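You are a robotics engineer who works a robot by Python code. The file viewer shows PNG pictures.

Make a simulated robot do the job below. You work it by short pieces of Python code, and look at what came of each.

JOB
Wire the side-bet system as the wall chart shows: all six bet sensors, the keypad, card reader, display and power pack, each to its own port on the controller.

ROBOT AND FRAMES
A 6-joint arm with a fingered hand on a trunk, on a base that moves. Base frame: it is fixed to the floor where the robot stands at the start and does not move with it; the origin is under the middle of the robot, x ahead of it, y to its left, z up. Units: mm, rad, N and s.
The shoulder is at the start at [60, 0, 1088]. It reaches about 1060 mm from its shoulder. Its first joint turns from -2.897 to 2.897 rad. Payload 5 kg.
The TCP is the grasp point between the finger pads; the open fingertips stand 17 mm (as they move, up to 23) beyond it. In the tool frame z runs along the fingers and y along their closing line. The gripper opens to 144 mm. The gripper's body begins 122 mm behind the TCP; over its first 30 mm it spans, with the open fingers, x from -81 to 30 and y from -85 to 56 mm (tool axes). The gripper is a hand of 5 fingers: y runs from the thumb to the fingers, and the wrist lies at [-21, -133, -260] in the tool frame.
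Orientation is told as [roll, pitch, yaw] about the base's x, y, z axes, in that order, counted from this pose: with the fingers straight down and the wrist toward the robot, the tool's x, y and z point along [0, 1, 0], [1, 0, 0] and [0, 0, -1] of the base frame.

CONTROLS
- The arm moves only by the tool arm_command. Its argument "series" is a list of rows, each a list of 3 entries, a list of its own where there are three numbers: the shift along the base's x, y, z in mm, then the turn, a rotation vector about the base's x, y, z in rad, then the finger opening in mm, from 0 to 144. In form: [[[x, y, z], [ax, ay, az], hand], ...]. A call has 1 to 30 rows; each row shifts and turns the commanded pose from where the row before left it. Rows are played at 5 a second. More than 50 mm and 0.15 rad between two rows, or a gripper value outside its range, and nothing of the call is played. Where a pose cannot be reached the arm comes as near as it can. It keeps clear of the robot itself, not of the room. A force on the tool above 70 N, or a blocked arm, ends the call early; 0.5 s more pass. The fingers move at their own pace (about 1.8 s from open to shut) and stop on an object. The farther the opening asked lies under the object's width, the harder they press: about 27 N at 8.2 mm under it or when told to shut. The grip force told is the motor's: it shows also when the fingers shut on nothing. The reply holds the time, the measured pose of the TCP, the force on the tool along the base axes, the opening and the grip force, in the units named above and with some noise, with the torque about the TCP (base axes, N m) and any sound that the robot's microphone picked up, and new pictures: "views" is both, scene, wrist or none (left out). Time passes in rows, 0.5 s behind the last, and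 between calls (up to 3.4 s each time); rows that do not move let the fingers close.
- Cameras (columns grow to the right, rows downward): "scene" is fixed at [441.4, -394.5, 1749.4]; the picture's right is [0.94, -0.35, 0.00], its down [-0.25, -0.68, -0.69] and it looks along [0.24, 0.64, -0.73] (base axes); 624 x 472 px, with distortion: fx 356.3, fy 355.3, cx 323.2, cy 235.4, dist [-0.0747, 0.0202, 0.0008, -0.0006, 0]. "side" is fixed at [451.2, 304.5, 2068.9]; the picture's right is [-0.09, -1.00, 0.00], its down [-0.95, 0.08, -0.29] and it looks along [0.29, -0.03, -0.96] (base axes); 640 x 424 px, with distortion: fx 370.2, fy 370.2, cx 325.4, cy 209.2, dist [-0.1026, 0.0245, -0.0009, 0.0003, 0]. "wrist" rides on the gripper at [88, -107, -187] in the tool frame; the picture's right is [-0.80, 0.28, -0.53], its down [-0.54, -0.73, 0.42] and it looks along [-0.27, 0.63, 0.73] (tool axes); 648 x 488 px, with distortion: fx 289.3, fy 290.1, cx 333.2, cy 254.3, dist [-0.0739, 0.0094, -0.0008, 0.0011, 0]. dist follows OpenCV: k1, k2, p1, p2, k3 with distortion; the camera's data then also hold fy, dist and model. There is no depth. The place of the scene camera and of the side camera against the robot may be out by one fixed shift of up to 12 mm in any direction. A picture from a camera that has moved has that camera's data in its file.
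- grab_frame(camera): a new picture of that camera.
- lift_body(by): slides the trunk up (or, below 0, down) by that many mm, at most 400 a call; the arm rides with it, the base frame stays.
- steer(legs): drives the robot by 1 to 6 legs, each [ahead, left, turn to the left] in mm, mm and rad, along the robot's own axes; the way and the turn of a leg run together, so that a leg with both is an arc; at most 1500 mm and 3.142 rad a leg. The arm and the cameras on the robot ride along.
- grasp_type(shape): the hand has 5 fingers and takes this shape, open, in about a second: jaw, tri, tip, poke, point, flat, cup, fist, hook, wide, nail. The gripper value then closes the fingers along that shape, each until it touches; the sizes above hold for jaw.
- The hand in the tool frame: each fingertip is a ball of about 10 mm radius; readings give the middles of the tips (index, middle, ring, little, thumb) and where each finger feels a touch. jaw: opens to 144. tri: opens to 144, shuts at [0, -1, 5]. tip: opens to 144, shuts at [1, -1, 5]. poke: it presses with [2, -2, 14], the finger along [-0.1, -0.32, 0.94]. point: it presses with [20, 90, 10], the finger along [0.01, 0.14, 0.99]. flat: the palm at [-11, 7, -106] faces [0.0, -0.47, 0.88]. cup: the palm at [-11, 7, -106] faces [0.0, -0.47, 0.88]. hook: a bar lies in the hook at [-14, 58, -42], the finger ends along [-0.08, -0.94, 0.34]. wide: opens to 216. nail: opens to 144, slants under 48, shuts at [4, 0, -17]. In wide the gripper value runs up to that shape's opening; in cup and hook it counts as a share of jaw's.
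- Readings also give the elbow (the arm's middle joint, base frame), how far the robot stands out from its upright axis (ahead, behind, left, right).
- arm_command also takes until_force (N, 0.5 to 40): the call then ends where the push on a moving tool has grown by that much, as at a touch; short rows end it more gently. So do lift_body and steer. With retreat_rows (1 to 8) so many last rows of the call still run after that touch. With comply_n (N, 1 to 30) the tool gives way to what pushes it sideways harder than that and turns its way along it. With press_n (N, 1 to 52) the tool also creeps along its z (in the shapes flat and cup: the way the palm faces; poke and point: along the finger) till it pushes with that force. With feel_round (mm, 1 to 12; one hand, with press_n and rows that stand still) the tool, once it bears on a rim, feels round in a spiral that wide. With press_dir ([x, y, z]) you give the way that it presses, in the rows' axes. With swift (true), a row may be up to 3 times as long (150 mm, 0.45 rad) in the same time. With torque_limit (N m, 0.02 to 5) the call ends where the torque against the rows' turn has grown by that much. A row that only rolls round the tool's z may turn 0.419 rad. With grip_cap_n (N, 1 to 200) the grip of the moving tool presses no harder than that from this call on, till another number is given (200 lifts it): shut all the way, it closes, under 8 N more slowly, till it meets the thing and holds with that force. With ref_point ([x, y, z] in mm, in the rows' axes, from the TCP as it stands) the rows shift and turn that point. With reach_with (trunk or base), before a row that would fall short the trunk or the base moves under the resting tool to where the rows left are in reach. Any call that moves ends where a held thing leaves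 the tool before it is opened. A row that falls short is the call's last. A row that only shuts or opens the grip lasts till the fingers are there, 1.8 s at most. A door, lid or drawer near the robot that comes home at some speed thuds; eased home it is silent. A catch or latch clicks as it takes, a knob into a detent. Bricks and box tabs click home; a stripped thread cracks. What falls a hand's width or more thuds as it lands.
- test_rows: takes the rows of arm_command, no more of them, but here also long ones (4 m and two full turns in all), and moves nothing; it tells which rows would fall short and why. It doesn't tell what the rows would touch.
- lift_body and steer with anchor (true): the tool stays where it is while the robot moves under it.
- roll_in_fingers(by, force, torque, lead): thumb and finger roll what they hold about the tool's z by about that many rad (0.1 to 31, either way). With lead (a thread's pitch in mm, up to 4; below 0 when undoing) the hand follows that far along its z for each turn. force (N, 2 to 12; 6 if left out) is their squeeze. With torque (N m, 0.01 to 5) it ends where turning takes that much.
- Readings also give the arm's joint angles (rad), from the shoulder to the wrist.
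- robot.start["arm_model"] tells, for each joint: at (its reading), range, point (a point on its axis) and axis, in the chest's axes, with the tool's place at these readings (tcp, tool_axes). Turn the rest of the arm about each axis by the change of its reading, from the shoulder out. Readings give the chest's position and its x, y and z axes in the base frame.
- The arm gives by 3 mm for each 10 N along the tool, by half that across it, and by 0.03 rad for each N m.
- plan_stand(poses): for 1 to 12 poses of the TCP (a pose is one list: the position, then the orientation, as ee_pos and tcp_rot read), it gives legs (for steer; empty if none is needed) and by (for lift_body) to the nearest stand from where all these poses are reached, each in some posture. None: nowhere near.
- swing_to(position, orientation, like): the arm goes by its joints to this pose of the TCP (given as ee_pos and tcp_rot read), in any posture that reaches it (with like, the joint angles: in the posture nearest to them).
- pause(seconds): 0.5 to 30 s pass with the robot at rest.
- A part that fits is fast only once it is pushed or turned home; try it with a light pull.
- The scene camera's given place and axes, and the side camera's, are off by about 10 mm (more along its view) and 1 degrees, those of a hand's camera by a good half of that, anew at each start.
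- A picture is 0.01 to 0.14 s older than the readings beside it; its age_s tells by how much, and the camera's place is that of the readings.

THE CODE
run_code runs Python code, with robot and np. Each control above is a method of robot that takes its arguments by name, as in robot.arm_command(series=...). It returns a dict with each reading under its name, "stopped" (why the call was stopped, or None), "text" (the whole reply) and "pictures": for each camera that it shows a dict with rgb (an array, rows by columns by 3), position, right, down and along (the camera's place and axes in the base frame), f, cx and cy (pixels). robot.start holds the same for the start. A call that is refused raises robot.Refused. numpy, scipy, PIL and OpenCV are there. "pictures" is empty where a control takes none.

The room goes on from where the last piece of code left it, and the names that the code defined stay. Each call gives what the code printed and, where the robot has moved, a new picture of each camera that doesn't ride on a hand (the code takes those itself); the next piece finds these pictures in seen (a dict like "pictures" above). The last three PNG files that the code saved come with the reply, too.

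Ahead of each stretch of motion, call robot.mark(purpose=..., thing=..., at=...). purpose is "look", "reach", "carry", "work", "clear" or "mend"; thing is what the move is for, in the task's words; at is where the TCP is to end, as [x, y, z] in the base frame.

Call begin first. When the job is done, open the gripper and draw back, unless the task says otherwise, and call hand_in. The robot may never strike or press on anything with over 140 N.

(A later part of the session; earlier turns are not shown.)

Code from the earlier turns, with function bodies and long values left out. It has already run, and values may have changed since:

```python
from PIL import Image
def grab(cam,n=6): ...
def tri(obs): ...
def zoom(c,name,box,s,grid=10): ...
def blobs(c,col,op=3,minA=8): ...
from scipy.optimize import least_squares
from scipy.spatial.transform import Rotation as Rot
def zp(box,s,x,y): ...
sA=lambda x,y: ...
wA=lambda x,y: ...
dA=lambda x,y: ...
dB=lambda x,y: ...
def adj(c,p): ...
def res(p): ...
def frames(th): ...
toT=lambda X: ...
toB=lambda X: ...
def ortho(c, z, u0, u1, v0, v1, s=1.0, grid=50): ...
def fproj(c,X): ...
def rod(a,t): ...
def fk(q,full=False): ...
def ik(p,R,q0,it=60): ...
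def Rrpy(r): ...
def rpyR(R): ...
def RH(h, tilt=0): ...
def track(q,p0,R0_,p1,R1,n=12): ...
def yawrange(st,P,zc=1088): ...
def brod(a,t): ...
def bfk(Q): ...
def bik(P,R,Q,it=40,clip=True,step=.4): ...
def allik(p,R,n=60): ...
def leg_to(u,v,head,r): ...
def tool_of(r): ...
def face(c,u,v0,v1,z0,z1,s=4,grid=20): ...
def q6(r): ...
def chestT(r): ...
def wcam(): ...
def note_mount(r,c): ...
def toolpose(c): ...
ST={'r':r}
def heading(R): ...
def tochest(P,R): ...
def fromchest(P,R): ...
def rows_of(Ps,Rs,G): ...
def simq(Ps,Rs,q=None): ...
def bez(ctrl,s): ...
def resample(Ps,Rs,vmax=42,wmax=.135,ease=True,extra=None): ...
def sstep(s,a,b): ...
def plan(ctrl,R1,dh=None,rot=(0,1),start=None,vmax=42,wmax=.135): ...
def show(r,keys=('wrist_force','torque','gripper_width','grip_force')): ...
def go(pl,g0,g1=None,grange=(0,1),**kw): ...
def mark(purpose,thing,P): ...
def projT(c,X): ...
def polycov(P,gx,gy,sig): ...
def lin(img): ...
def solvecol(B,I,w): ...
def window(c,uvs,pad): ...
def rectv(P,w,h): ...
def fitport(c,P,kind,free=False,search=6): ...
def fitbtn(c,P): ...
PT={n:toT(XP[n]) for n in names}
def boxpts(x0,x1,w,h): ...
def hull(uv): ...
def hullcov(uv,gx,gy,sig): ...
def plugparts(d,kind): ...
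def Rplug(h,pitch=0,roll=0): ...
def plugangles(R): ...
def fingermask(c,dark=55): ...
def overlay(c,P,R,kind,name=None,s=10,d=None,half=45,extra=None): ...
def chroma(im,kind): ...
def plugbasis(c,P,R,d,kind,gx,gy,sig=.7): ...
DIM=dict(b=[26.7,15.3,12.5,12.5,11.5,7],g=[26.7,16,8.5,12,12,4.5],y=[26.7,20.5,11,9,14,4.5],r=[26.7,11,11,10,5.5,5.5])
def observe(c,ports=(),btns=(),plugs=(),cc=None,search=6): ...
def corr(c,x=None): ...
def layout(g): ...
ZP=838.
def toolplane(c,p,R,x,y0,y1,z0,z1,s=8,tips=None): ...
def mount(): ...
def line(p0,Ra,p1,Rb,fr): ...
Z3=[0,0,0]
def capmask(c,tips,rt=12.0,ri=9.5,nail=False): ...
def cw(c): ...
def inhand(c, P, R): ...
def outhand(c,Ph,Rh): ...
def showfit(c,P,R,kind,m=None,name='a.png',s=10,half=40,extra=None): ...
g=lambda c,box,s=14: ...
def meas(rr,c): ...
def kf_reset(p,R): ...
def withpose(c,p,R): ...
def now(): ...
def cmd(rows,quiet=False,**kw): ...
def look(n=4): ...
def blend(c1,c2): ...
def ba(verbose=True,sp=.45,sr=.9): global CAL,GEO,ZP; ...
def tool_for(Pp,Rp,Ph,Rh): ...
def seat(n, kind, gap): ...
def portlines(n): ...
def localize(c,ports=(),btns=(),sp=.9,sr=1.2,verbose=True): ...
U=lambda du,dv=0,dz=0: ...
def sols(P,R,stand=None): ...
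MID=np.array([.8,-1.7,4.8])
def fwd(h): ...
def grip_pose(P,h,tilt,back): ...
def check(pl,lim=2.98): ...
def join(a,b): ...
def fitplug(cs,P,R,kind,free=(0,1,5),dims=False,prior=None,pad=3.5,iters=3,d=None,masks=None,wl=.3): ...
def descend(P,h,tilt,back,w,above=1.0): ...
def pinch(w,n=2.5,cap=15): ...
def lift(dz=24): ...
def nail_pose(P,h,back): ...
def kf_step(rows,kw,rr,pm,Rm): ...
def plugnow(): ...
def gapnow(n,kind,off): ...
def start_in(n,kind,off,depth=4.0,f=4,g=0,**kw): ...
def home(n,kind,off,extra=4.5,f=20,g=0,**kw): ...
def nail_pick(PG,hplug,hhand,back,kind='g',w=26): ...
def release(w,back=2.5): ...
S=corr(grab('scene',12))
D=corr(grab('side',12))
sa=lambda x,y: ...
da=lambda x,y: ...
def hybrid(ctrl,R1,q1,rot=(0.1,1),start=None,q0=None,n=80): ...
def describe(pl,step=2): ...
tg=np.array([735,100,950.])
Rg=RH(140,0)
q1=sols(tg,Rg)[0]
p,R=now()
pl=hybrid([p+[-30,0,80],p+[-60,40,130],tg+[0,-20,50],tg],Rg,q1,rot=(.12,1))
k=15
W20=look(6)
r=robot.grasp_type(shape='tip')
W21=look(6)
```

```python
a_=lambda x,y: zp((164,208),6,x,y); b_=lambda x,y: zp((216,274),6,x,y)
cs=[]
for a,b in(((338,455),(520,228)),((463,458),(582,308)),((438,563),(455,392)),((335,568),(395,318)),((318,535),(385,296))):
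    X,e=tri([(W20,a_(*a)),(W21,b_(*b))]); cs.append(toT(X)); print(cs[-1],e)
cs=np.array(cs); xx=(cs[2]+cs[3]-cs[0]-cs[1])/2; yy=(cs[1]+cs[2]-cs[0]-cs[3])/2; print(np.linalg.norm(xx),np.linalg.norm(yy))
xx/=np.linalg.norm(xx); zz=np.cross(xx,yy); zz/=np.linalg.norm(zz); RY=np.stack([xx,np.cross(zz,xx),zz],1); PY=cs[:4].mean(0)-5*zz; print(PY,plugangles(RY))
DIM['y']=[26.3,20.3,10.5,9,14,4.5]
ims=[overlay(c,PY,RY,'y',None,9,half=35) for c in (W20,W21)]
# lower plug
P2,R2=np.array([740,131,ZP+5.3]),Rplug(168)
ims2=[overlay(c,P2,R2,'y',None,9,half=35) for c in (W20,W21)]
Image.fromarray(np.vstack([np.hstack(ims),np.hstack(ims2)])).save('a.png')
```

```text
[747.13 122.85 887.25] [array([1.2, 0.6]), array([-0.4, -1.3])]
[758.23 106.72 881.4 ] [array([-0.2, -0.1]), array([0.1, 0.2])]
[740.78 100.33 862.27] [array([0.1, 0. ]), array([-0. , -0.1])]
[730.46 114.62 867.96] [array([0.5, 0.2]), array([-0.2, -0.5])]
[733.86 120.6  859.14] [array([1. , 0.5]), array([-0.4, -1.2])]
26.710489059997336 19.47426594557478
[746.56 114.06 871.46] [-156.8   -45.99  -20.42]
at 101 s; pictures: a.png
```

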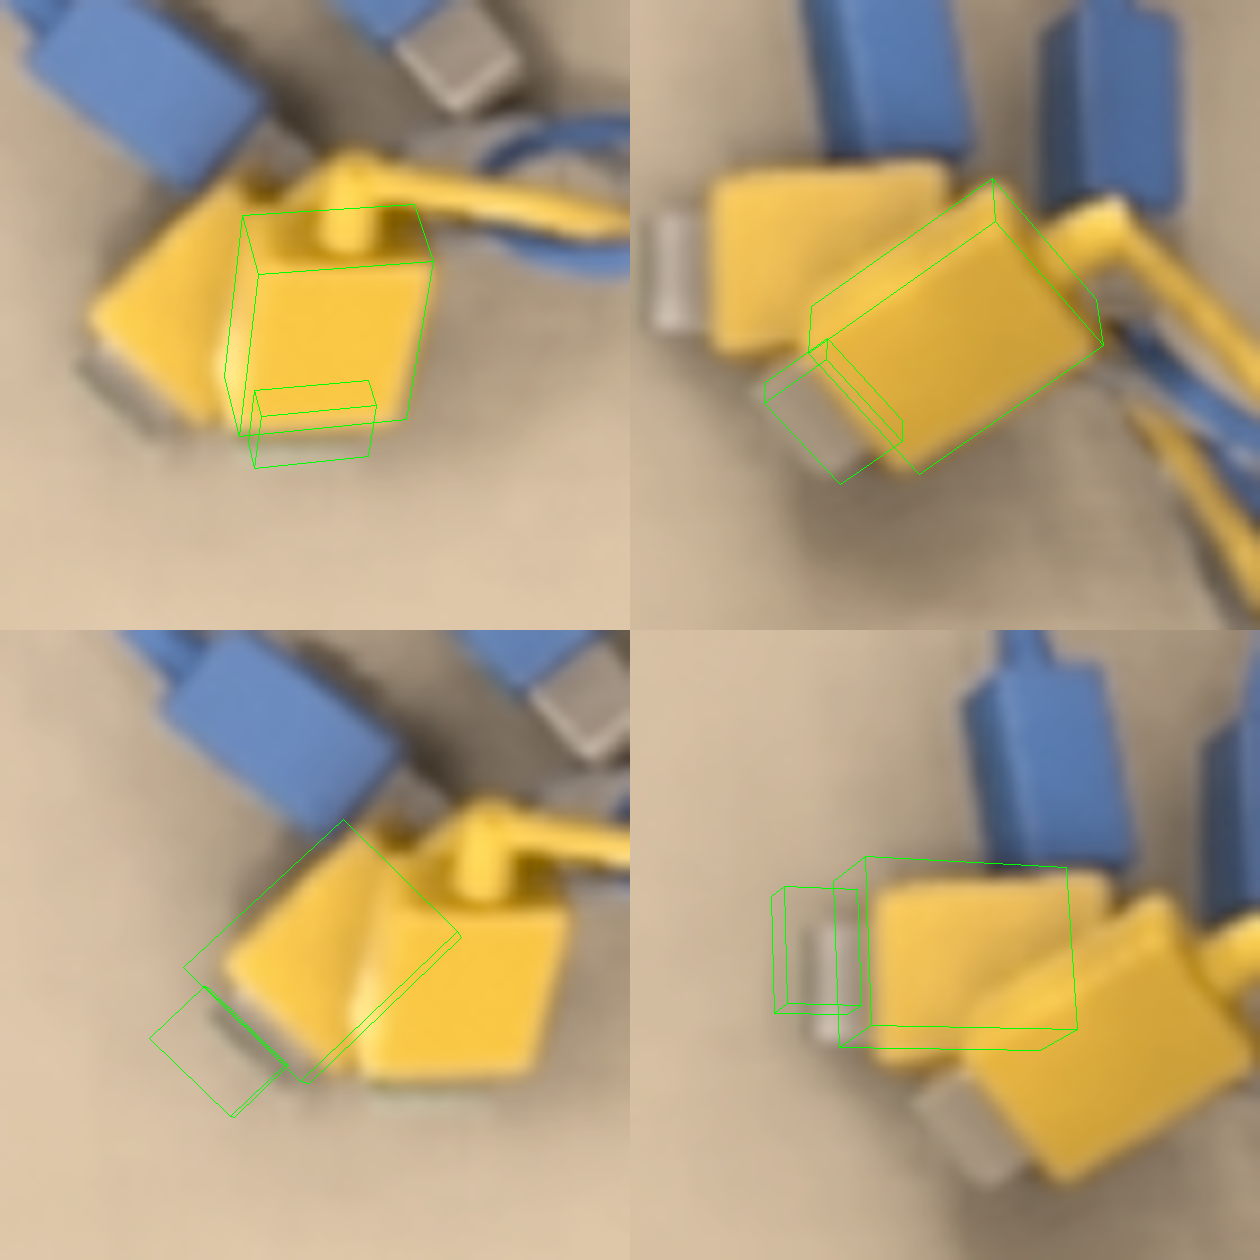

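```python
def toolR(Rp,t): return np.stack([Rp[:,0],-Rp[:,1],-Rp[:,2]],1)@rod(np.array([0,1.,0]),np.radians(t))
PY=np.array([746.3,114.2,871.5]); RY=Rplug(-157,-47,-19)
for t in(20,30,35,40,45,50):
    Rt=toolR(RY,t); pg=PY-1.5*RY[:,0]+1*RY[:,2]-Rt@MID
    print(t,Rt[:,2],'pick',[q.round(2) for q in sols(pg,Rt)],'JD',[q.round(2) for q in sols(PT['JD']-[15,0,-5],RH(0,t))])
print('index',pg+Rt@(MID+[0,23,0]),'thumb',pg+Rt@(MID-[0,23,0]))
```

```text
20 [ 0.26  0.44 -0.86] pick [array([0.43, 0.62, 1.76, 0.2 , 1.8 , 2.59])] JD [array([ 0.48,  0.63,  1.41, -0.94,  0.75,  1.52])]
30 [ 0.13  0.36 -0.92] pick [array([0.36, 0.65, 1.67, 0.08, 1.85, 2.76])] JD [array([ 0.51,  0.56,  1.57, -1.06,  0.49,  1.87])]
35 [ 0.06  0.31 -0.95] pick [array([0.33, 0.67, 1.61, 0.01, 1.89, 2.83])] JD [array([ 0.52,  0.54,  1.64, -1.23,  0.38,  2.15])]
40 [-0.01  0.27 -0.96] pick [array([ 0.3 ,  0.7 ,  1.56, -0.06,  1.94,  2.9 ])] JD [array([ 0.54,  0.52,  1.71, -1.56,  0.3 ,  2.56])]
45 [-0.08  0.21 -0.97] pick [array([ 0.27,  0.73,  1.5 , -0.13,  1.99,  2.95])] JD []
50 [-0.15  0.16 -0.97] pick [array([ 0.24,  0.77,  1.44, -0.2 ,  2.06,  3.  ])] JD [array([ 0.57,  0.52,  1.81, -2.52,  0.33, -2.69])]
index [733.19 131.91 878.35] thumb [760.27  96.15 868.14]
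at 101 s; pictures: none, as the robot has not moved
```

```python
qn=q6(ST['r'])
for t in(30,38,45):
  for dr in(0,8,14,19):
    out=[]
    for dy in(0,-6,-12):
        Rp=RY@Rot.from_euler('z',dy,degrees=True).as_matrix()@Rot.from_euler('x',dr,degrees=True).as_matrix(); Rt=toolR(Rp,t); pg=PY-Rt@MID
        q,e=ik(*tochest(pg,Rt),[.3,.6,1.6,.1,1.7,-2.8]); out.append((dy,round(q[5],2),round(e)))
    print(t,dr,[(a,float(b),c) for a,b,c in out])
```

```text
30 0 [(0, -3.0, 157), (-6, -3.0, 151), (-12, -3.0, 144)]
30 8 [(0, -3.0, 117), (-6, -3.0, 109), (-12, -3.0, 100)]
30 14 [(0, -3.0, 88), (-6, -3.0, 78), (-12, -3.0, 68)]
30 19 [(0, -3.0, 63), (-6, -3.0, 52), (-12, -3.0, 41)]
38 0 [(0, -3.0, 124), (-6, -3.0, 121), (-12, -3.0, 117)]
38 8 [(0, -3.0, 78), (-6, -3.0, 73), (-12, -3.0, 67)]
38 14 [(0, -3.0, 45), (-6, -3.0, 38), (-12, -3.0, 31)]
38 19 [(0, -3.0, 17), (-6, -3.0, 10), (-12, -3.0, 2)]
45 0 [(0, -3.0, 100), (-6, -3.0, 100), (-12, -3.0, 98)]
45 8 [(0, -3.0, 50), (-6, -3.0, 47), (-12, -3.0, 44)]
45 14 [(0, -3.0, 14), (-6, -3.0, 10), (-12, -3.0, 6)]
45 19 [(0, -2.95, 0), (-6, -2.93, 0), (-12, -2.92, 0)]
at 101 s; pictures: none, as the robot has not moved
```

```python
TY=30; Rt=toolR(RY,TY); pg=PY-1.5*RY[:,0]+1*RY[:,2]-Rt@MID; pre=pg-42*Rt[:,2]; p,R=now()
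pl=hybrid([p+[-10,0,35],pre-60*Rt[:,2],pre],Rt,sols(pre,Rt)[0],rot=(0,.97)); ok=check(pl); describe(pl,4)
if ok:
    mark('reach','upper plug of the yellow display lead',pg)
    r=go(pl,140,31,grange=(0,.5)); W22=look(5); m=capmask(W22,r['fingertips']); print(r['fingertips'])
    showfit(W22,PY,RY,'y',m,'a.png',9,55); zoom(W22,'b.png',(0,0,648,488),2,0)
```

```text
rows 41 maxerr 0.0 max dq 0.14 qmax [0.59 0.59 2.15 0.58 1.95 2.74] qmin [ 0.35  0.09  1.66  0.01  0.99 -2.05] end [0.39 0.59 1.66 0.01 1.95 2.74]
0 [735. 100. 950.] h 140 lean 0 wrist [ 666.  -14. 1210.] cam [ 599.   75. 1137.] [ 0.35  0.1   2.15  0.58  0.99 -2.05]
4 [732.  99. 963.] h 121 lean 15 wrist [ 674.  -40. 1215.] cam [ 629.   78. 1171.] [ 0.4   0.14  2.09  0.54  1.07 -1.67]
8 [731.  97. 967.] h 93 lean 35 wrist [ 685.  -74. 1201.] cam [ 682.   59. 1192.] [ 0.46  0.22  2.02  0.48  1.16 -1.21]
12 [731.  95. 969.] h 57 lean 53 wrist [ 687. -103. 1181.] cam [ 734.   22. 1190.] [ 0.51  0.29  1.99  0.43  1.25 -0.77]
16 [731.  94. 969.] h 22 lean 69 wrist [ 681. -123. 1160.] cam [ 772.  -25. 1165.] [ 0.56  0.33  1.98  0.38  1.34 -0.32]
20 [731.  92. 969.] h -2 lean 78 wrist [ 672. -133. 1147.] cam [ 788.  -71. 1124.] [0.58 0.35 2.   0.32 1.43 0.14]
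24 [732.  91. 966.] h -22 lean 80 wrist [ 667. -133. 1143.] cam [ 781. -106. 1080.] [0.59 0.35 2.01 0.26 1.53 0.62]
28 [732.  90. 963.] h -45 lean 73 wrist [ 674. -127. 1151.] cam [ 756. -126. 1046.] [0.57 0.34 2.   0.2  1.63 1.14]
32 [734.  90. 957.] h -83 lean 59 wrist [ 698. -116. 1163.] cam [ 726. -130. 1033.] [0.52 0.36 1.94 0.14 1.74 1.68]
36 [735.  90. 948.] h -124 lean 40 wrist [ 740. -104. 1167.] cam [ 704. -121. 1040.] [0.46 0.42 1.83 0.07 1.85 2.22]
40 [739.  95. 928.] h -147 lean 23 wrist [ 794.  -91. 1147.] cam [ 705. -101. 1049.] [0.4  0.55 1.68 0.01 1.95 2.71]
41 [740.  99. 917.] h -147 lean 22 wrist [ 802.  -87. 1134.] cam [ 710.  -97. 1039.] [0.39 0.59 1.66 0.01 1.95 2.74]
t 107.2 stop None | tcp [732.8   89.73 960.5 ] h -62.06 z-axis [31.66 42.03] | [-0.3, 0.2, -0.6] [-0.01, 0.04, -0.02] 32.7 0.1 q [0.55 0.34 1.98 0.16 1.69 1.41]
    ["joints allow a turn about the tool's z of: [2.618, -1.571]"]
t 109.8 stop None | tcp [740.08  99.15 917.11] h -147.05 z-axis [ 7.13 20.7 ] | [0.8, -0.8, -0.8] [0.01, 0.0, 0.0] 32.7 0.0 q [0.39 0.59 1.66 0.   1.96 2.73]
    ["joints allow a turn about the tool's z of: [0.349, -3.316]"]
[[0.1, 25.4, 4.7], [-11.7, -5.2, -66.6], [-34.8, -10.0, -78.4], [-51.5, -10.8, -88.5], [0.8, -27.0, 4.3]]
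at 110 s; pictures: scene, side, a.png, b.png
```

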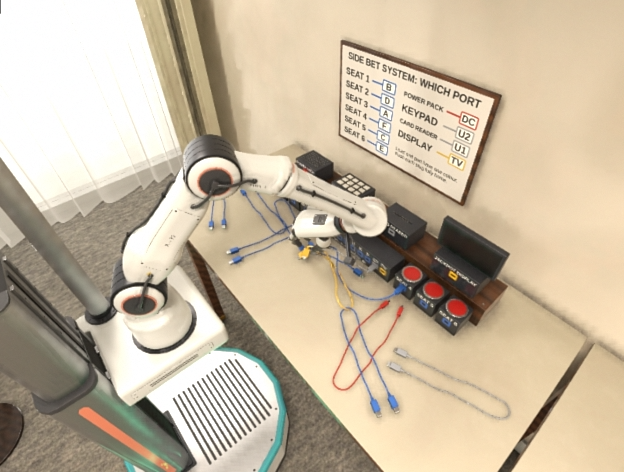

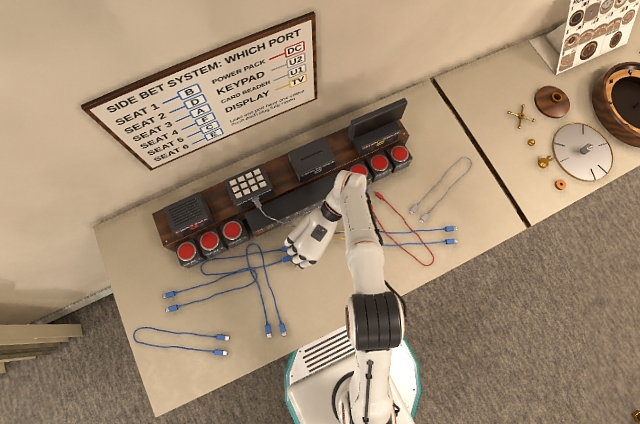

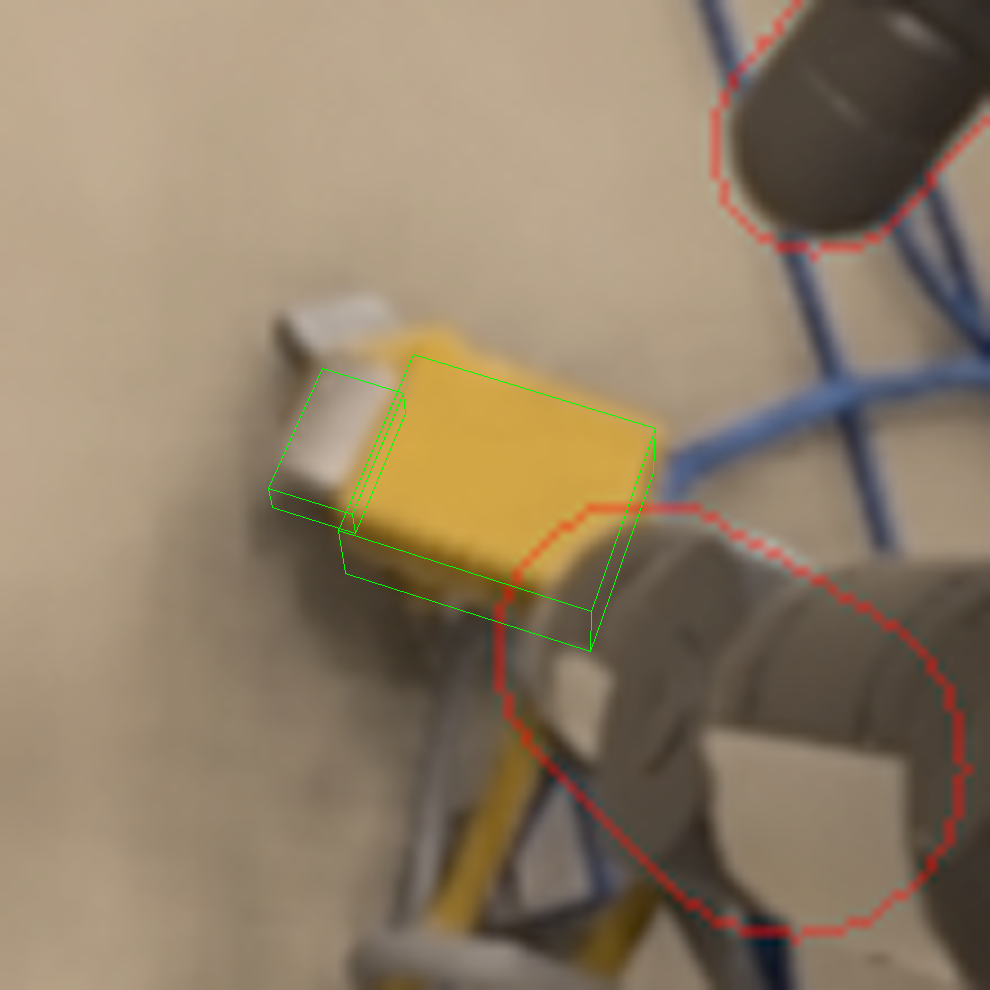

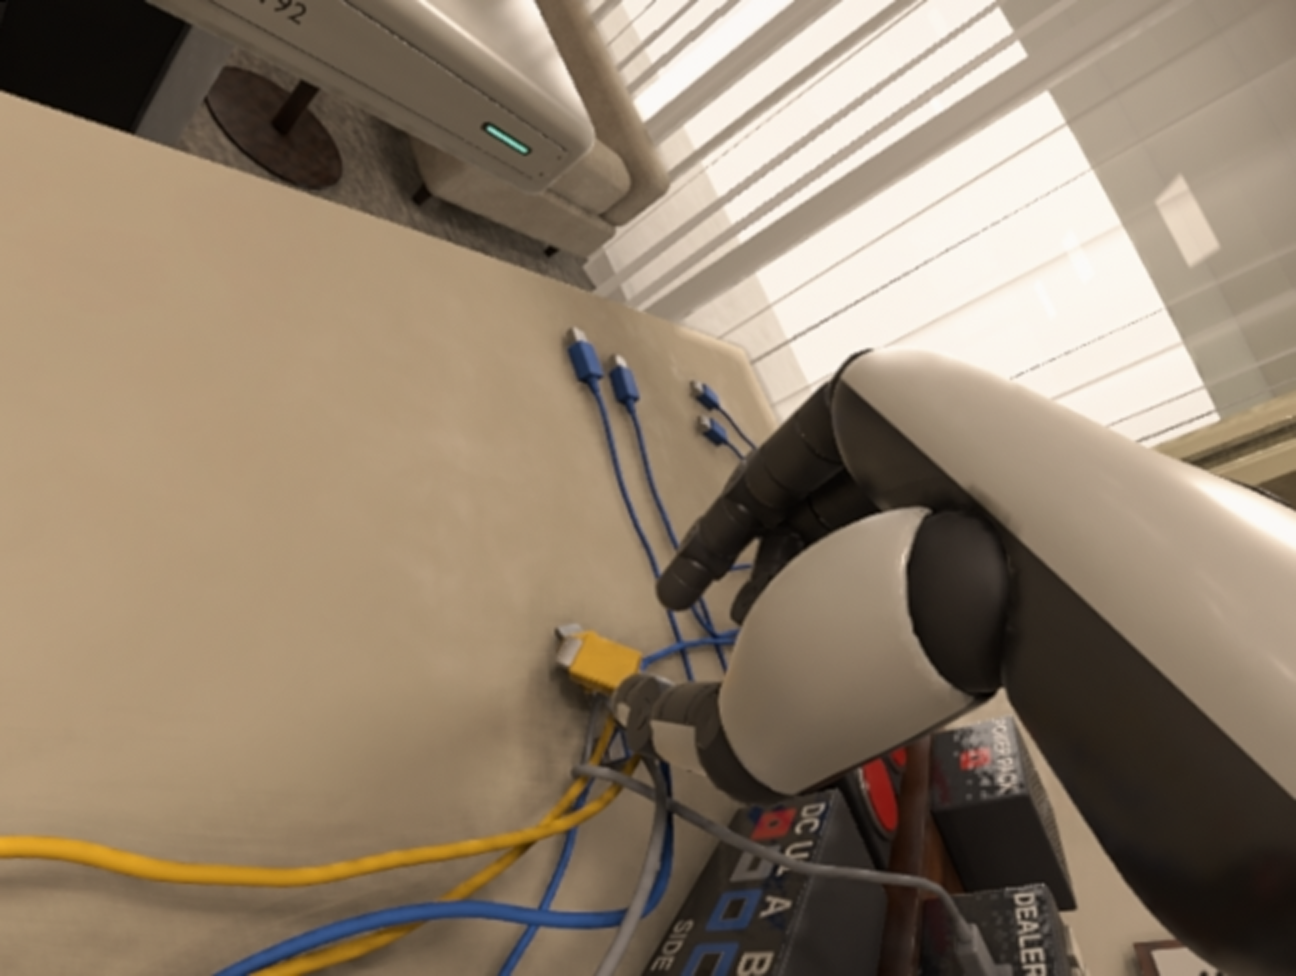

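```python
p,R=now(); pg2=pg+Rt@[0,.6,0]
Ps,Rs,_=line(p,R,pg2,Rt,[.15,.4,.65,.85,.95,1])
r=cmd(rows_of(Ps,Rs,[31]*7),until_force=3)
W23=look(4); m=capmask(W23,r['fingertips']); i1=showfit(W23,PY,RY,'y',m,None,8)
r=cmd([[Z3,Z3,0],[Z3,Z3,0]],grip_cap_n=14); print(r['fingertips'])
W24=look(4); m=capmask(W24,r['fingertips']); i2=showfit(W24,PY,RY,'y',m,None,8); Image.fromarray(np.hstack([i1,i2])).save('a.png')
```

```text
t 112.1 stop None | tcp [745.43 114.36 878.41] h -147.17 z-axis [ 7.28 20.66] | [-0.6, -0.3, -0.5] [0.04, -0.02, -0.05] 32.0 0.0 q [0.36 0.65 1.67 0.08 1.85 2.76]
    ["joints allow a turn about the tool's z of: [0.349, -6.283]"]
t 114.6 stop None | tcp [745.48 114.52 878.46] h -147.20 z-axis [ 7.27 20.66] | [-0.2, 0.0, 0.5] [0.02, 0.05, -0.05] 3.0 14.3 q [0.36 0.65 1.67 0.08 1.85 2.76]
    ['mean force: [-0.05, -0.1, 0.18]', 'touch: [[0.5, 3.9, 9.4], -, -, -, [-8.0, -14.6, 15.2]]', "joints allow a turn about the tool's z of: [0.349, -6.283]"]
[[1.9, 10.2, 4.7], [-13.0, -5.2, -69.6], [-35.4, -10.8, -80.1], [-50.9, -10.4, -89.5], [-1.6, -12.6, 3.9]]
at 115 s; pictures: scene, side, a.png
```

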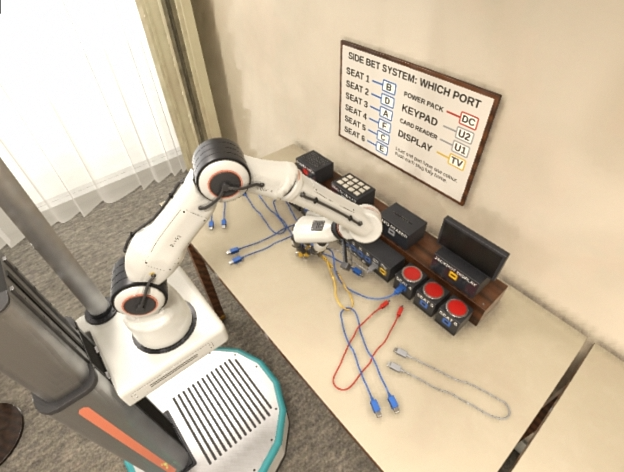

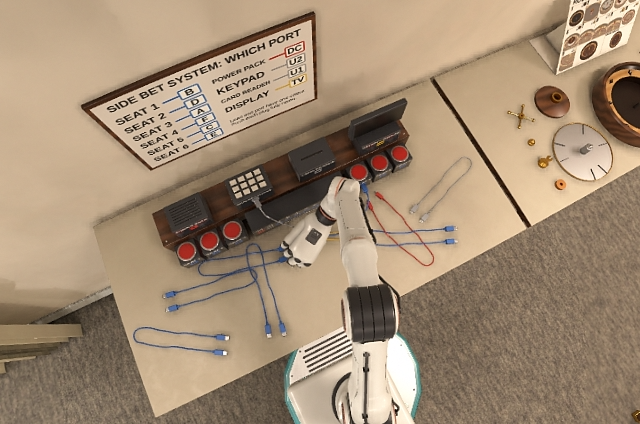

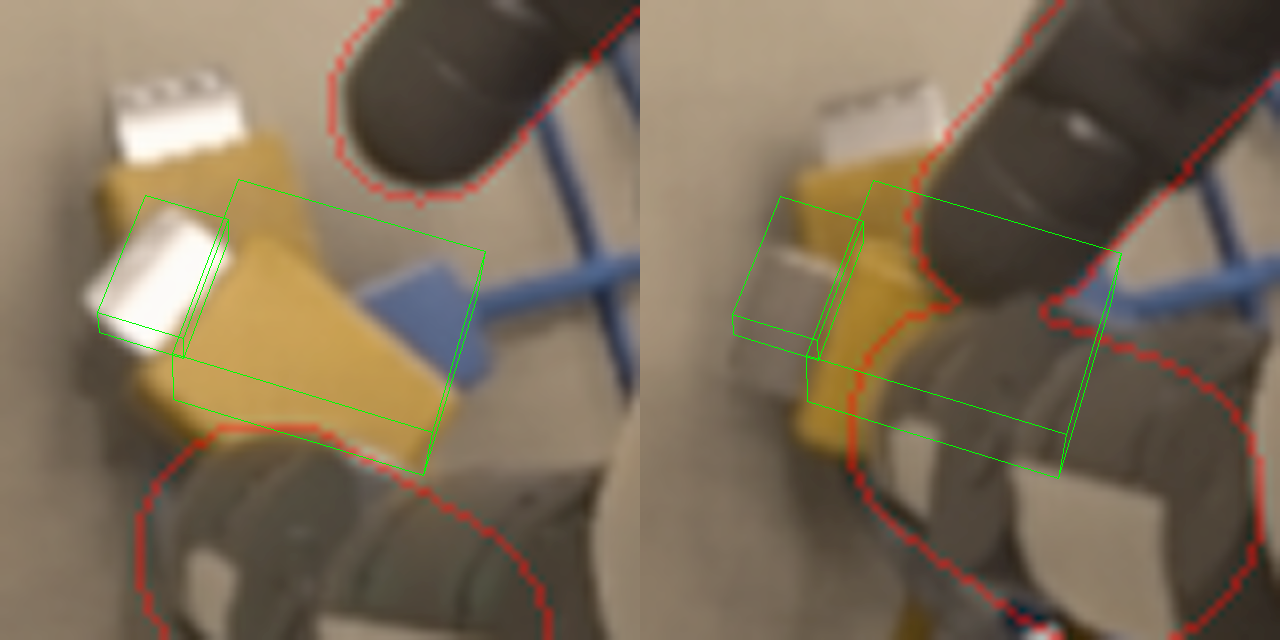

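```python
p,Rt=toolpose(W24['raw']); m0=projT(W24,PY); x0,y0=int(m0[0]-40),int(m0[1]-40)
z_=lambda x,y:(x0+(x-640+.5)/8-.5,y0+(y+.5)/8-.5)
d=DIM['y']; L=d[0]/2
pts=np.array([[L,-d[1]/2,d[2]/2],[L,d[1]/2,d[2]/2],[L+d[3]-1,-7,2.2],[L+d[3]-1,7,2.2],[L,-d[1]/2,-d[2]/2]])
uv=np.array([z_(862,265),z_(797,435),z_(768,262),z_(728,372),z_(868,238)])
Rh0=Rt.T@RY
def res(x):
    R=Rt@Rh0@Rot.from_rotvec(x[3:]).as_matrix(); P=p+Rt@x[:3]
    return np.r_[(projT(W24,P+pts@R.T)-uv).ravel(),(x[2]-13)/3,x[4]/.2]
so=least_squares(res,[2,-6,13,-.8,0,0]); print(so.x,so.fun)
Ph=so.x[:3]; Rh=Rh0@Rot.from_rotvec(so.x[3:]).as_matrix(); P,R=outhand(W24,Ph,Rh); print(P,plugangles(R))
showfit(W24,P,R,'y',None,'a.png',10)
```

```text
[-1.92 -4.43 13.99 -0.84 -0.15 -0.05] [-0.82  0.18 -0.71  0.97  0.93 -0.76  0.58  0.56  0.08 -1.    0.33 -0.76]
[751.5  117.4  865.24] [-152.42  -38.65  -64.27]
at 115 s; pictures: a.png
```

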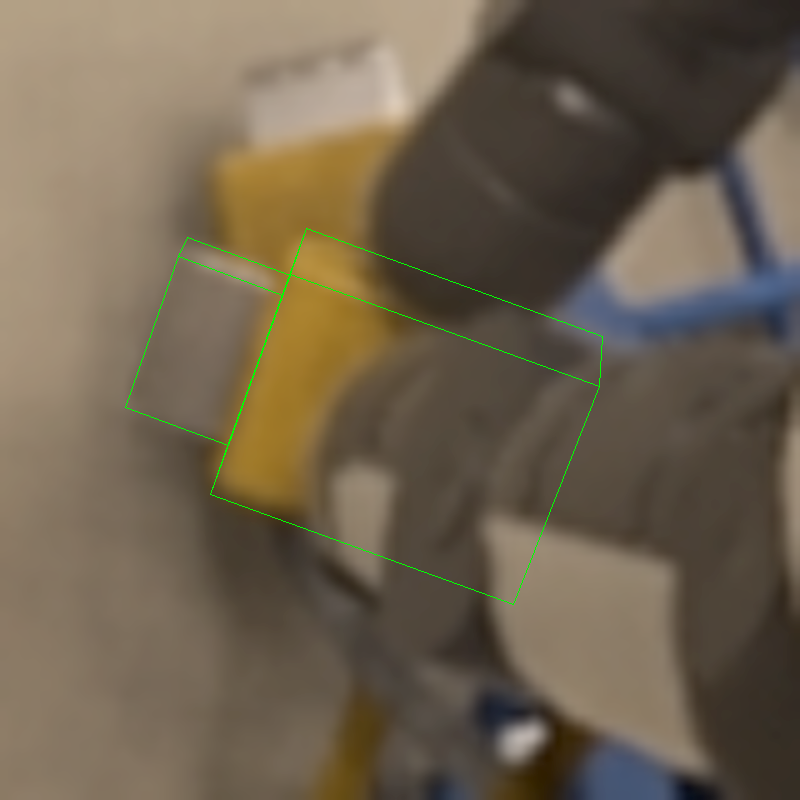

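```python
pt,Rt2=tool_for(np.array([680,0,ZP+14]),Rplug(-110,-5,-25),Ph,Rh); print(pt,Rt2[:,2],[q.round(2) for q in sols(pt,Rt2)])
print('index',pt+Rt2@[2,10,4.7],'index joint',pt+Rt2@[6,32,-45],'little',pt+Rt2@[-70,25,-65],'thumb',pt+Rt2@[-1.6,-12.6,3.9])
p,R=now(); pl=plan([p+[-25,-15,14],pt+[10,40,12],pt],Rt2,vmax=14,wmax=.09); ok=check(pl)
if ok:
    mark('mend','yellow plug, laid flat in the open to grip anew',pt)
    k=5; r=go((pl[0][:k+1],pl[1][:k+1],pl[2][:k+1]),0,until_force=3); print(r['fingertips'])
    c=look(); P,R=outhand(c,Ph,Rh); showfit(c,P,R,'y',None,'a.png',7,70)
```

```text
[671.9    5.43 869.09] [ 0.25 -0.39 -0.89] [array([ 0.12,  0.31,  2.06, -0.5 ,  1.28, -2.99])]
index [663.65   5.5  861.47] index joint [630.91  29.45 897.87] little [667.87  99.12 900.  ] thumb [684.27   0.72 870.2 ]
rows 13 maxerr 90.3 max dq 0.07 qmax [0.36 0.65 2.06 0.08 1.85 3.  ] qmin [ 0.11  0.3   1.67 -0.5   1.28  2.76] end [ 0.11  0.3   2.06 -0.5   1.28  3.  ]
at 115 s; pictures: none, as the robot has not moved
```

```python
for h,v in((-90,-20),(-70,-20),(-50,-20),(-70,-50)):
    pt,Rt2=tool_for(np.array([680,v,ZP+14]),Rplug(h,-10,-30),Ph,Rh); print(h,v,[q.round(2) for q in sols(pt,Rt2)])
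pt,Rt2=tool_for(np.array([680,-25,ZP+14]),Rplug(-80,-10,-30),Ph,Rh)
p,R=now(); pl=plan([p+[-25,-15,14],pt+[10,40,12],pt],Rt2,vmax=14,wmax=.1); ok=check(pl)
if ok:
    mark('mend','yellow plug, laid flat in the open to grip anew',pt)
    k=6; r=go((pl[0][:k+1],pl[1][:k+1],pl[2][:k+1]),0,until_force=3); print(r['fingertips'])
    c=look(); P,R=outhand(c,Ph,Rh); showfit(c,P,R,'y',None,'a.png',7,70)
```

```text
-90 -20 [array([ 0.19,  0.3 ,  2.06, -0.57,  1.31,  2.86])]
-70 -20 [array([ 0.17,  0.24,  2.14, -0.66,  1.21,  2.65])]
-50 -20 [array([ 0.18,  0.18,  2.23, -0.73,  1.07,  2.43])]
-70 -50 [array([ 0.24,  0.26,  2.12, -0.67,  1.2 ,  2.6 ])]
rows 15 maxerr 0.0 max dq 0.10 qmax [0.36 0.65 2.1  0.08 1.88 2.76] qmin [ 0.19  0.27  1.65 -0.62  1.26  2.7 ] end [ 0.19  0.27  2.1  -0.62  1.26  2.75]
t 116.8 stop stopped in row 5: the held thing left the tool; the commanded pose is now the measured one | tcp [726.31  92.06 884.66] h -131.35 z-axis [ 3.45 12.41] | [-0.2, -0.1, -0.2] [-0.04, 0.03, 0.02] 0.5 13.6 q [ 0.29  0.6   1.65 -0.17  1.88  2.73]
    ["joints allow a turn about the tool's z of: [0.349, -3.316]", 'stopped in row 5: the held thing left the tool; the commanded pose is now the measured one']
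[[3.2, 4.6, 4.1], [-12.6, -2.9, -83.0], [-35.1, -5.5, -93.0], [-52.1, -6.9, -99.5], [-1.8, -8.8, 3.6]]
at 117 s; pictures: scene, side, a.png
```

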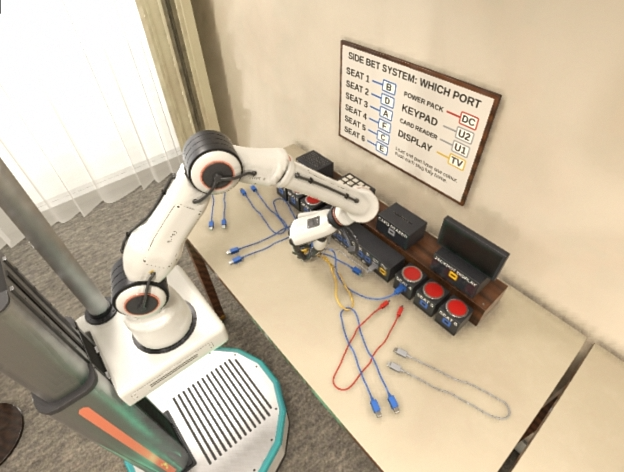

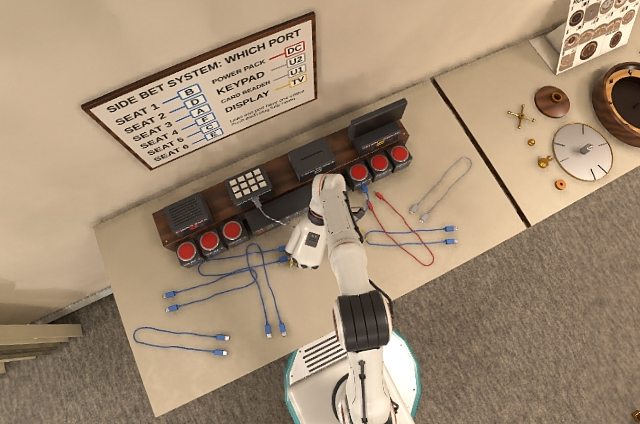

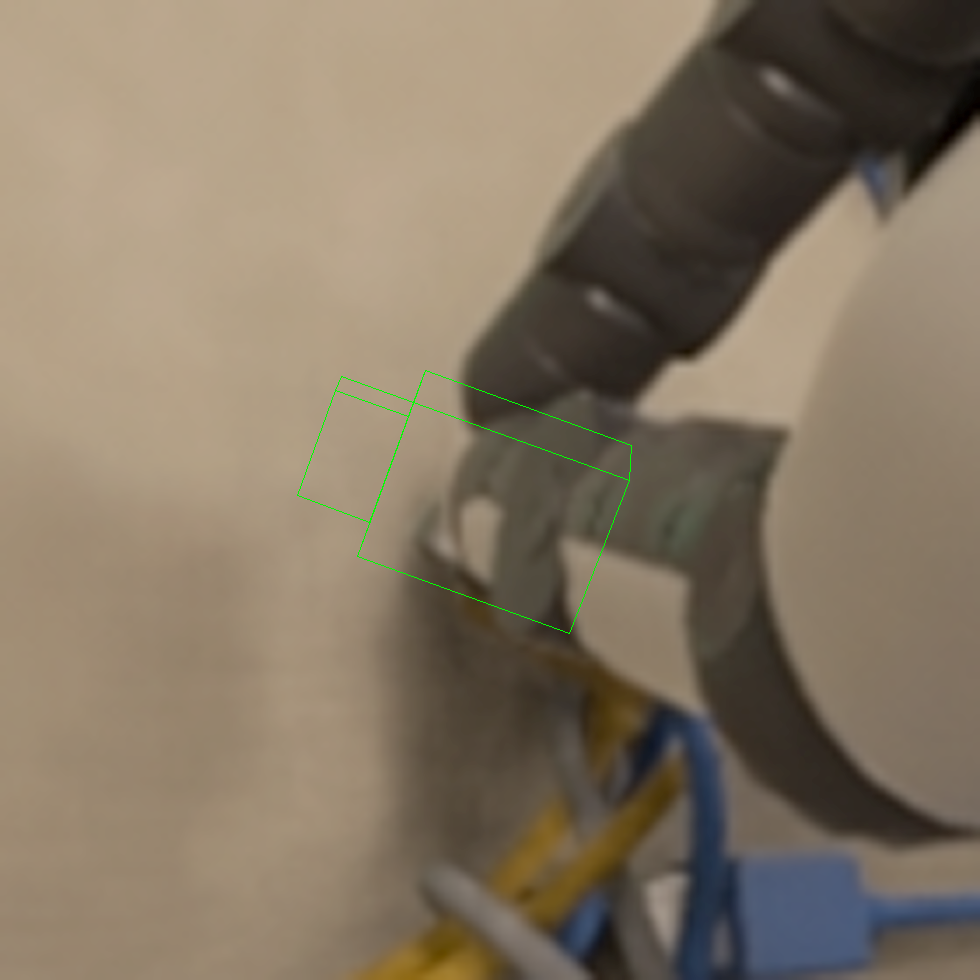

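```python
p,R=now(); tg=np.array([752,118,935.]); Rg=RH(-120,10); pl=plan([p+[0,0,40],tg],Rg,vmax=25); ok=check(pl)
mark('mend','yellow plug that slipped from the pinch',tg)
r=go(pl,10,40,grange=(0,.4)); W25=look(6); m=projT(W25,[750,100,860]).astype(int); print(m); zoom(W25,'a.png',(m[0]-80,m[1]-70,m[0]+80,m[1]+90),8)
S=corr(grab('scene',10)); zoom(S,'b.png',(280,215,370,315),11)
```

```text
rows 5 maxerr 0.0 max dq 0.12 qmax [ 0.29  0.65  1.65 -0.17  2.15  2.91] qmin [ 0.04  0.59  1.4  -0.58  1.88  2.73] end [ 0.04  0.65  1.4  -0.58  2.15  2.91]
t 118.3 stop None | tcp [751.93 118.32 935.07] h -119.83 z-axis [-4.89 -8.8 ] | [-0.3, -0.4, 0.2] [0.0, -0.01, -0.01] 39.3 0.0 q [ 0.03  0.65  1.41 -0.59  2.14  2.92]
    ["joints allow a turn about the tool's z of: [0.0, -3.491]"]
[285 343]
at 118 s; pictures: scene, side, a.png, b.png
```

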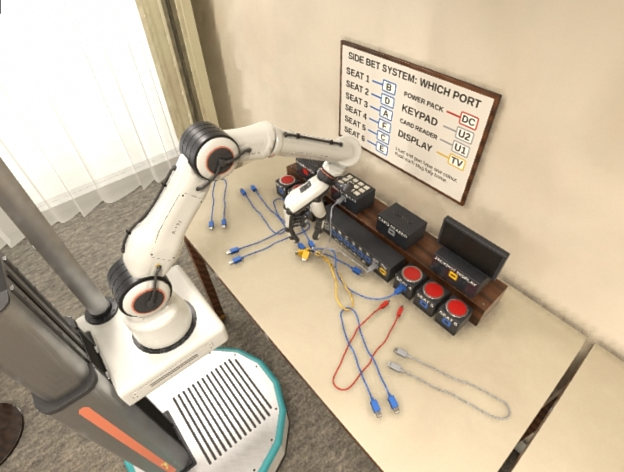

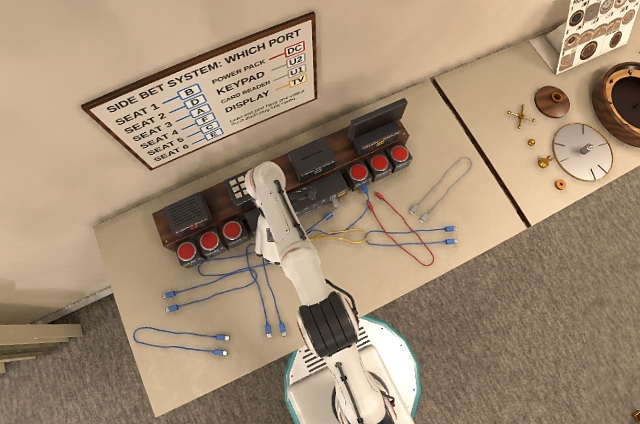

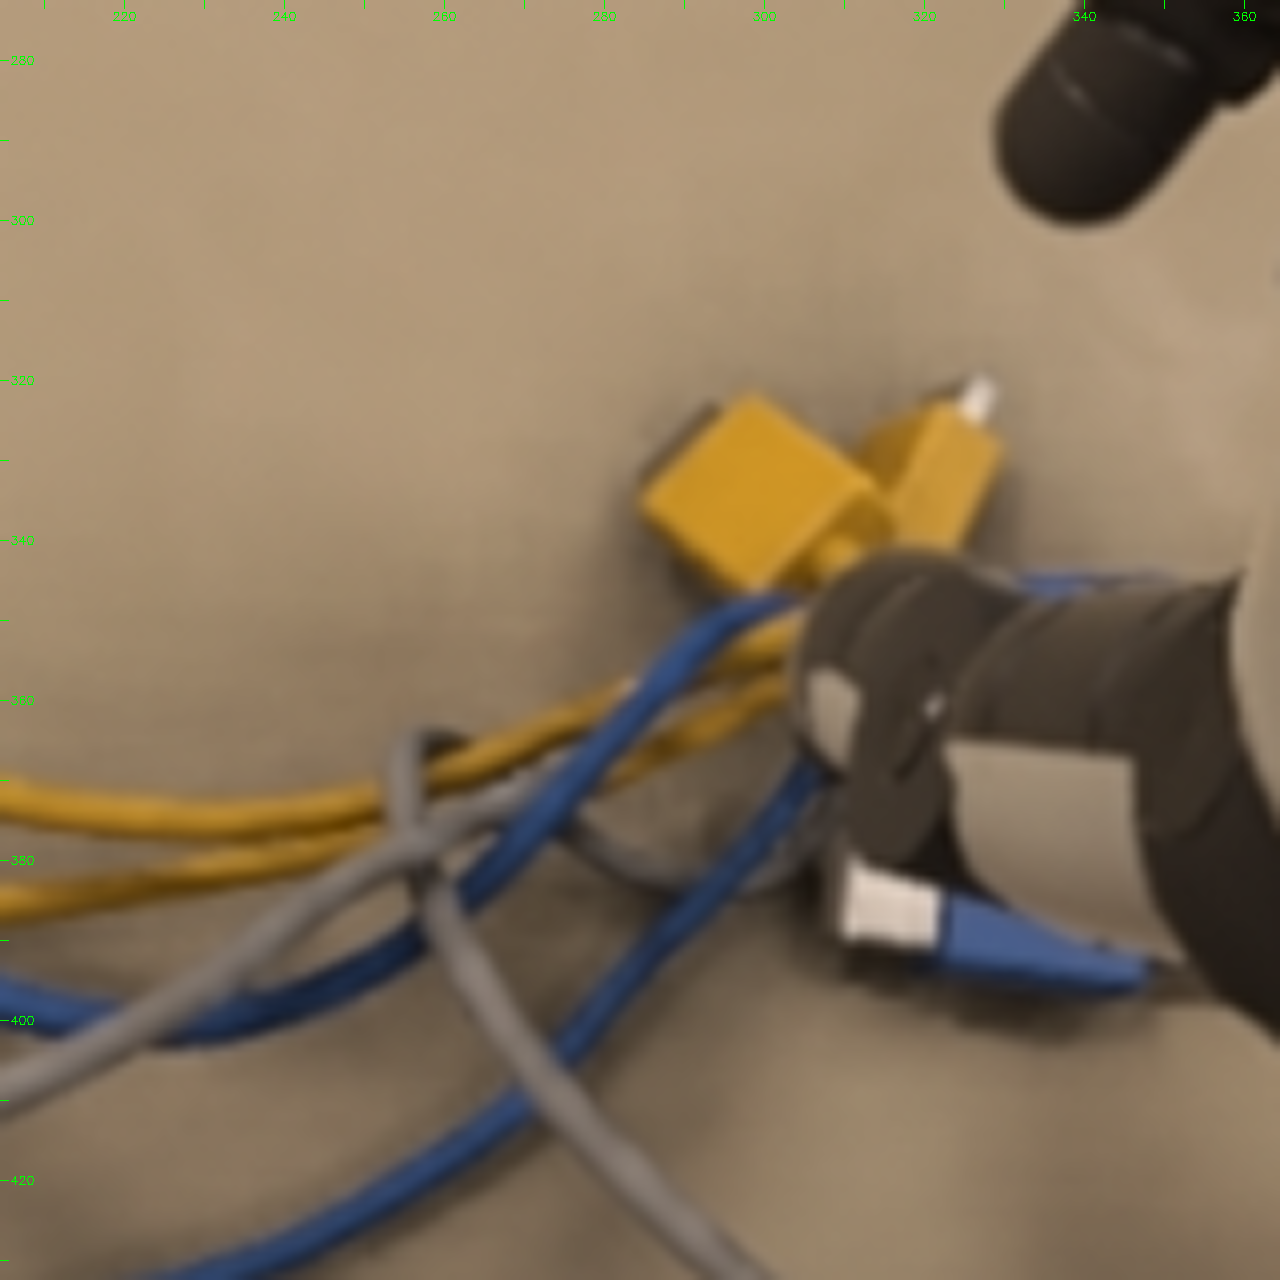

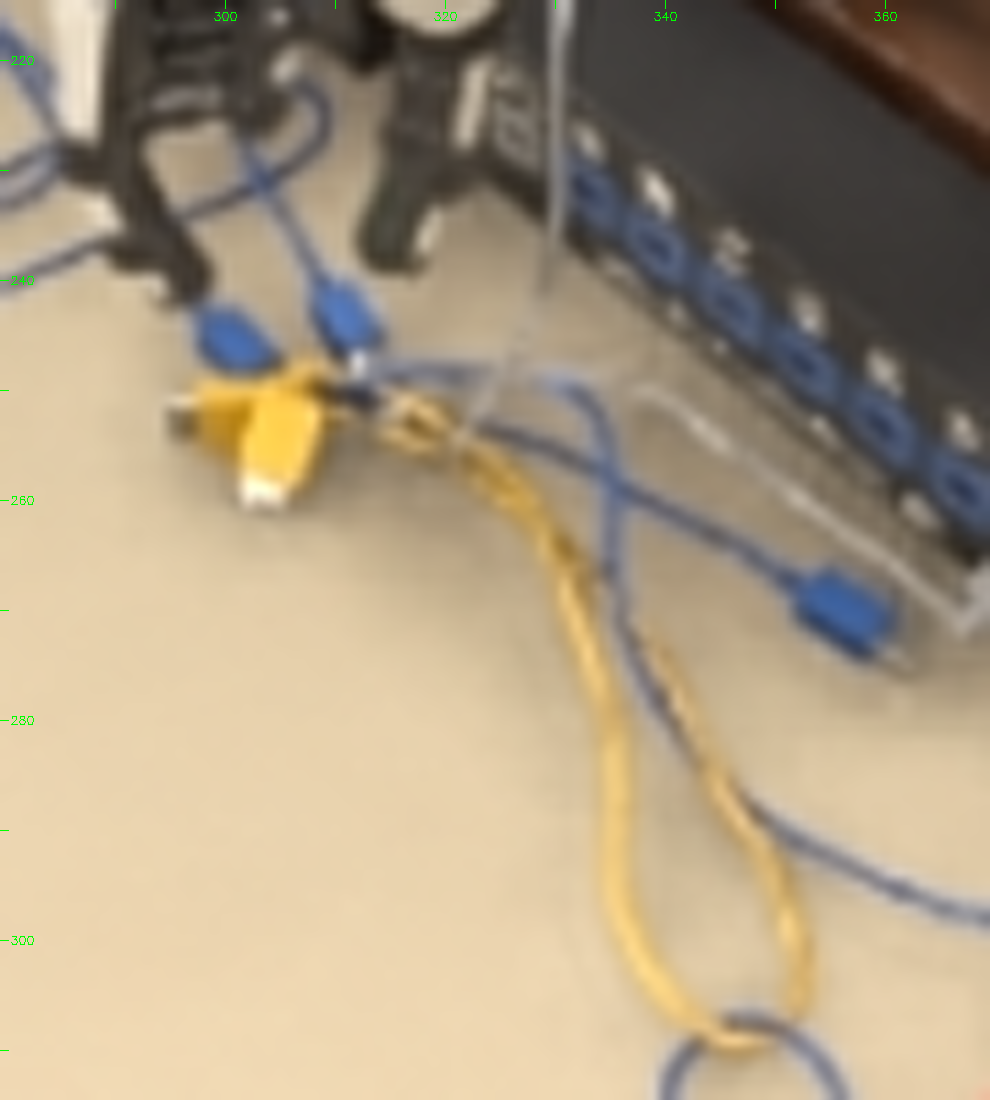

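```python
def pnp(obs,P,R,prior=None):
    def res(x):
        R2=R@Rot.from_rotvec(x[3:]).as_matrix(); P2=P+x[:3]
        return np.concatenate([((projT(c,P2+np.array(pts,float)@R2.T)-np.array(uv))/s).ravel() for c,pts,uv,s in obs]+[x[:3]/30,x[3:]/1.])
    so=least_squares(res,np.zeros(6),loss='soft_l1'); return P+so.x[:3],R@Rot.from_rotvec(so.x[3:]).as_matrix(),so.fun
w_=lambda x,y: zp((205,273),8,x,y); s_=lambda x,y: zp((280,215),11,x,y)
L,Wd,H=np.array(DIM['y'][:3])/2
top=[[L,-Wd,H],[L,Wd,H],[-L,Wd,H],[-L,-Wd,H]]
P,R,f=pnp([(W25,top+[[-L,-Wd,-H]],[w_(755,390),w_(636,500),w_(755,600),w_(868,482),w_(899,522)],.5),(S,[top[0],top[1],[L+8,0,1],[0,0,H]],[s_(243,472),s_(298,490),s_(262,497),s_(281,445)],.6)],np.array([742,112,862.]),Rplug(-150,-40,0))
print(P,plugangles(R),f.round(1)); print('lowest',(P+np.vstack(plugparts(DIM['y'],'y')[:2])@R.T)[:,2].min()); PY,RY=P,R
P2,R2,f=pnp([(W25,[[L,-Wd,H],[L,-Wd,-H],[L+9,-7,0],[0,-Wd,0],[L,Wd,H]],[w_(945,400),w_(1003,445),w_(985,378),w_(940,505),w_(865,440)],.7),(S,[[L+5,0,0],[L-5,0,0]],[s_(182,420),s_(218,415)],1.)],np.array([738,135,854.]),Rplug(150,0,-90))
print(P2,plugangles(R2),f.round(1))
Image.fromarray(np.vstack([np.hstack([overlay(W25,P_,R_,'y',None,9,half=35),overlay(S,P_,R_,'y',None,18,half=35//2+1)[:630,:630]]) for P_,R_ in((P,R),(P2,R2))])).save('a.png')
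```

```text
[744.16 117.31 858.16] [-157.26  -42.42  -22.46] [-1.3 -0.3  0.2  0.3 -0.8  0.1  0.4 -0.9  0.9  1.1 -1.3 -0.4  0.1  0.2 -0.6  1.   0.  -0.9  0.1  0.2 -0.1 -0.3  0.1 -0.1]
lowest 839.705859623412
[745.21 137.18 851.65] [144.6   -4.49 -78.2 ] [ 0.   0.1  0.2  0.1  0.  -0.3 -0.1 -0.1 -0.1  0.1  0.2  0.1 -0.1  0.1  0.2  0.1 -0.1  0.2  0.1  0.1]
at 118 s; pictures: a.png
```

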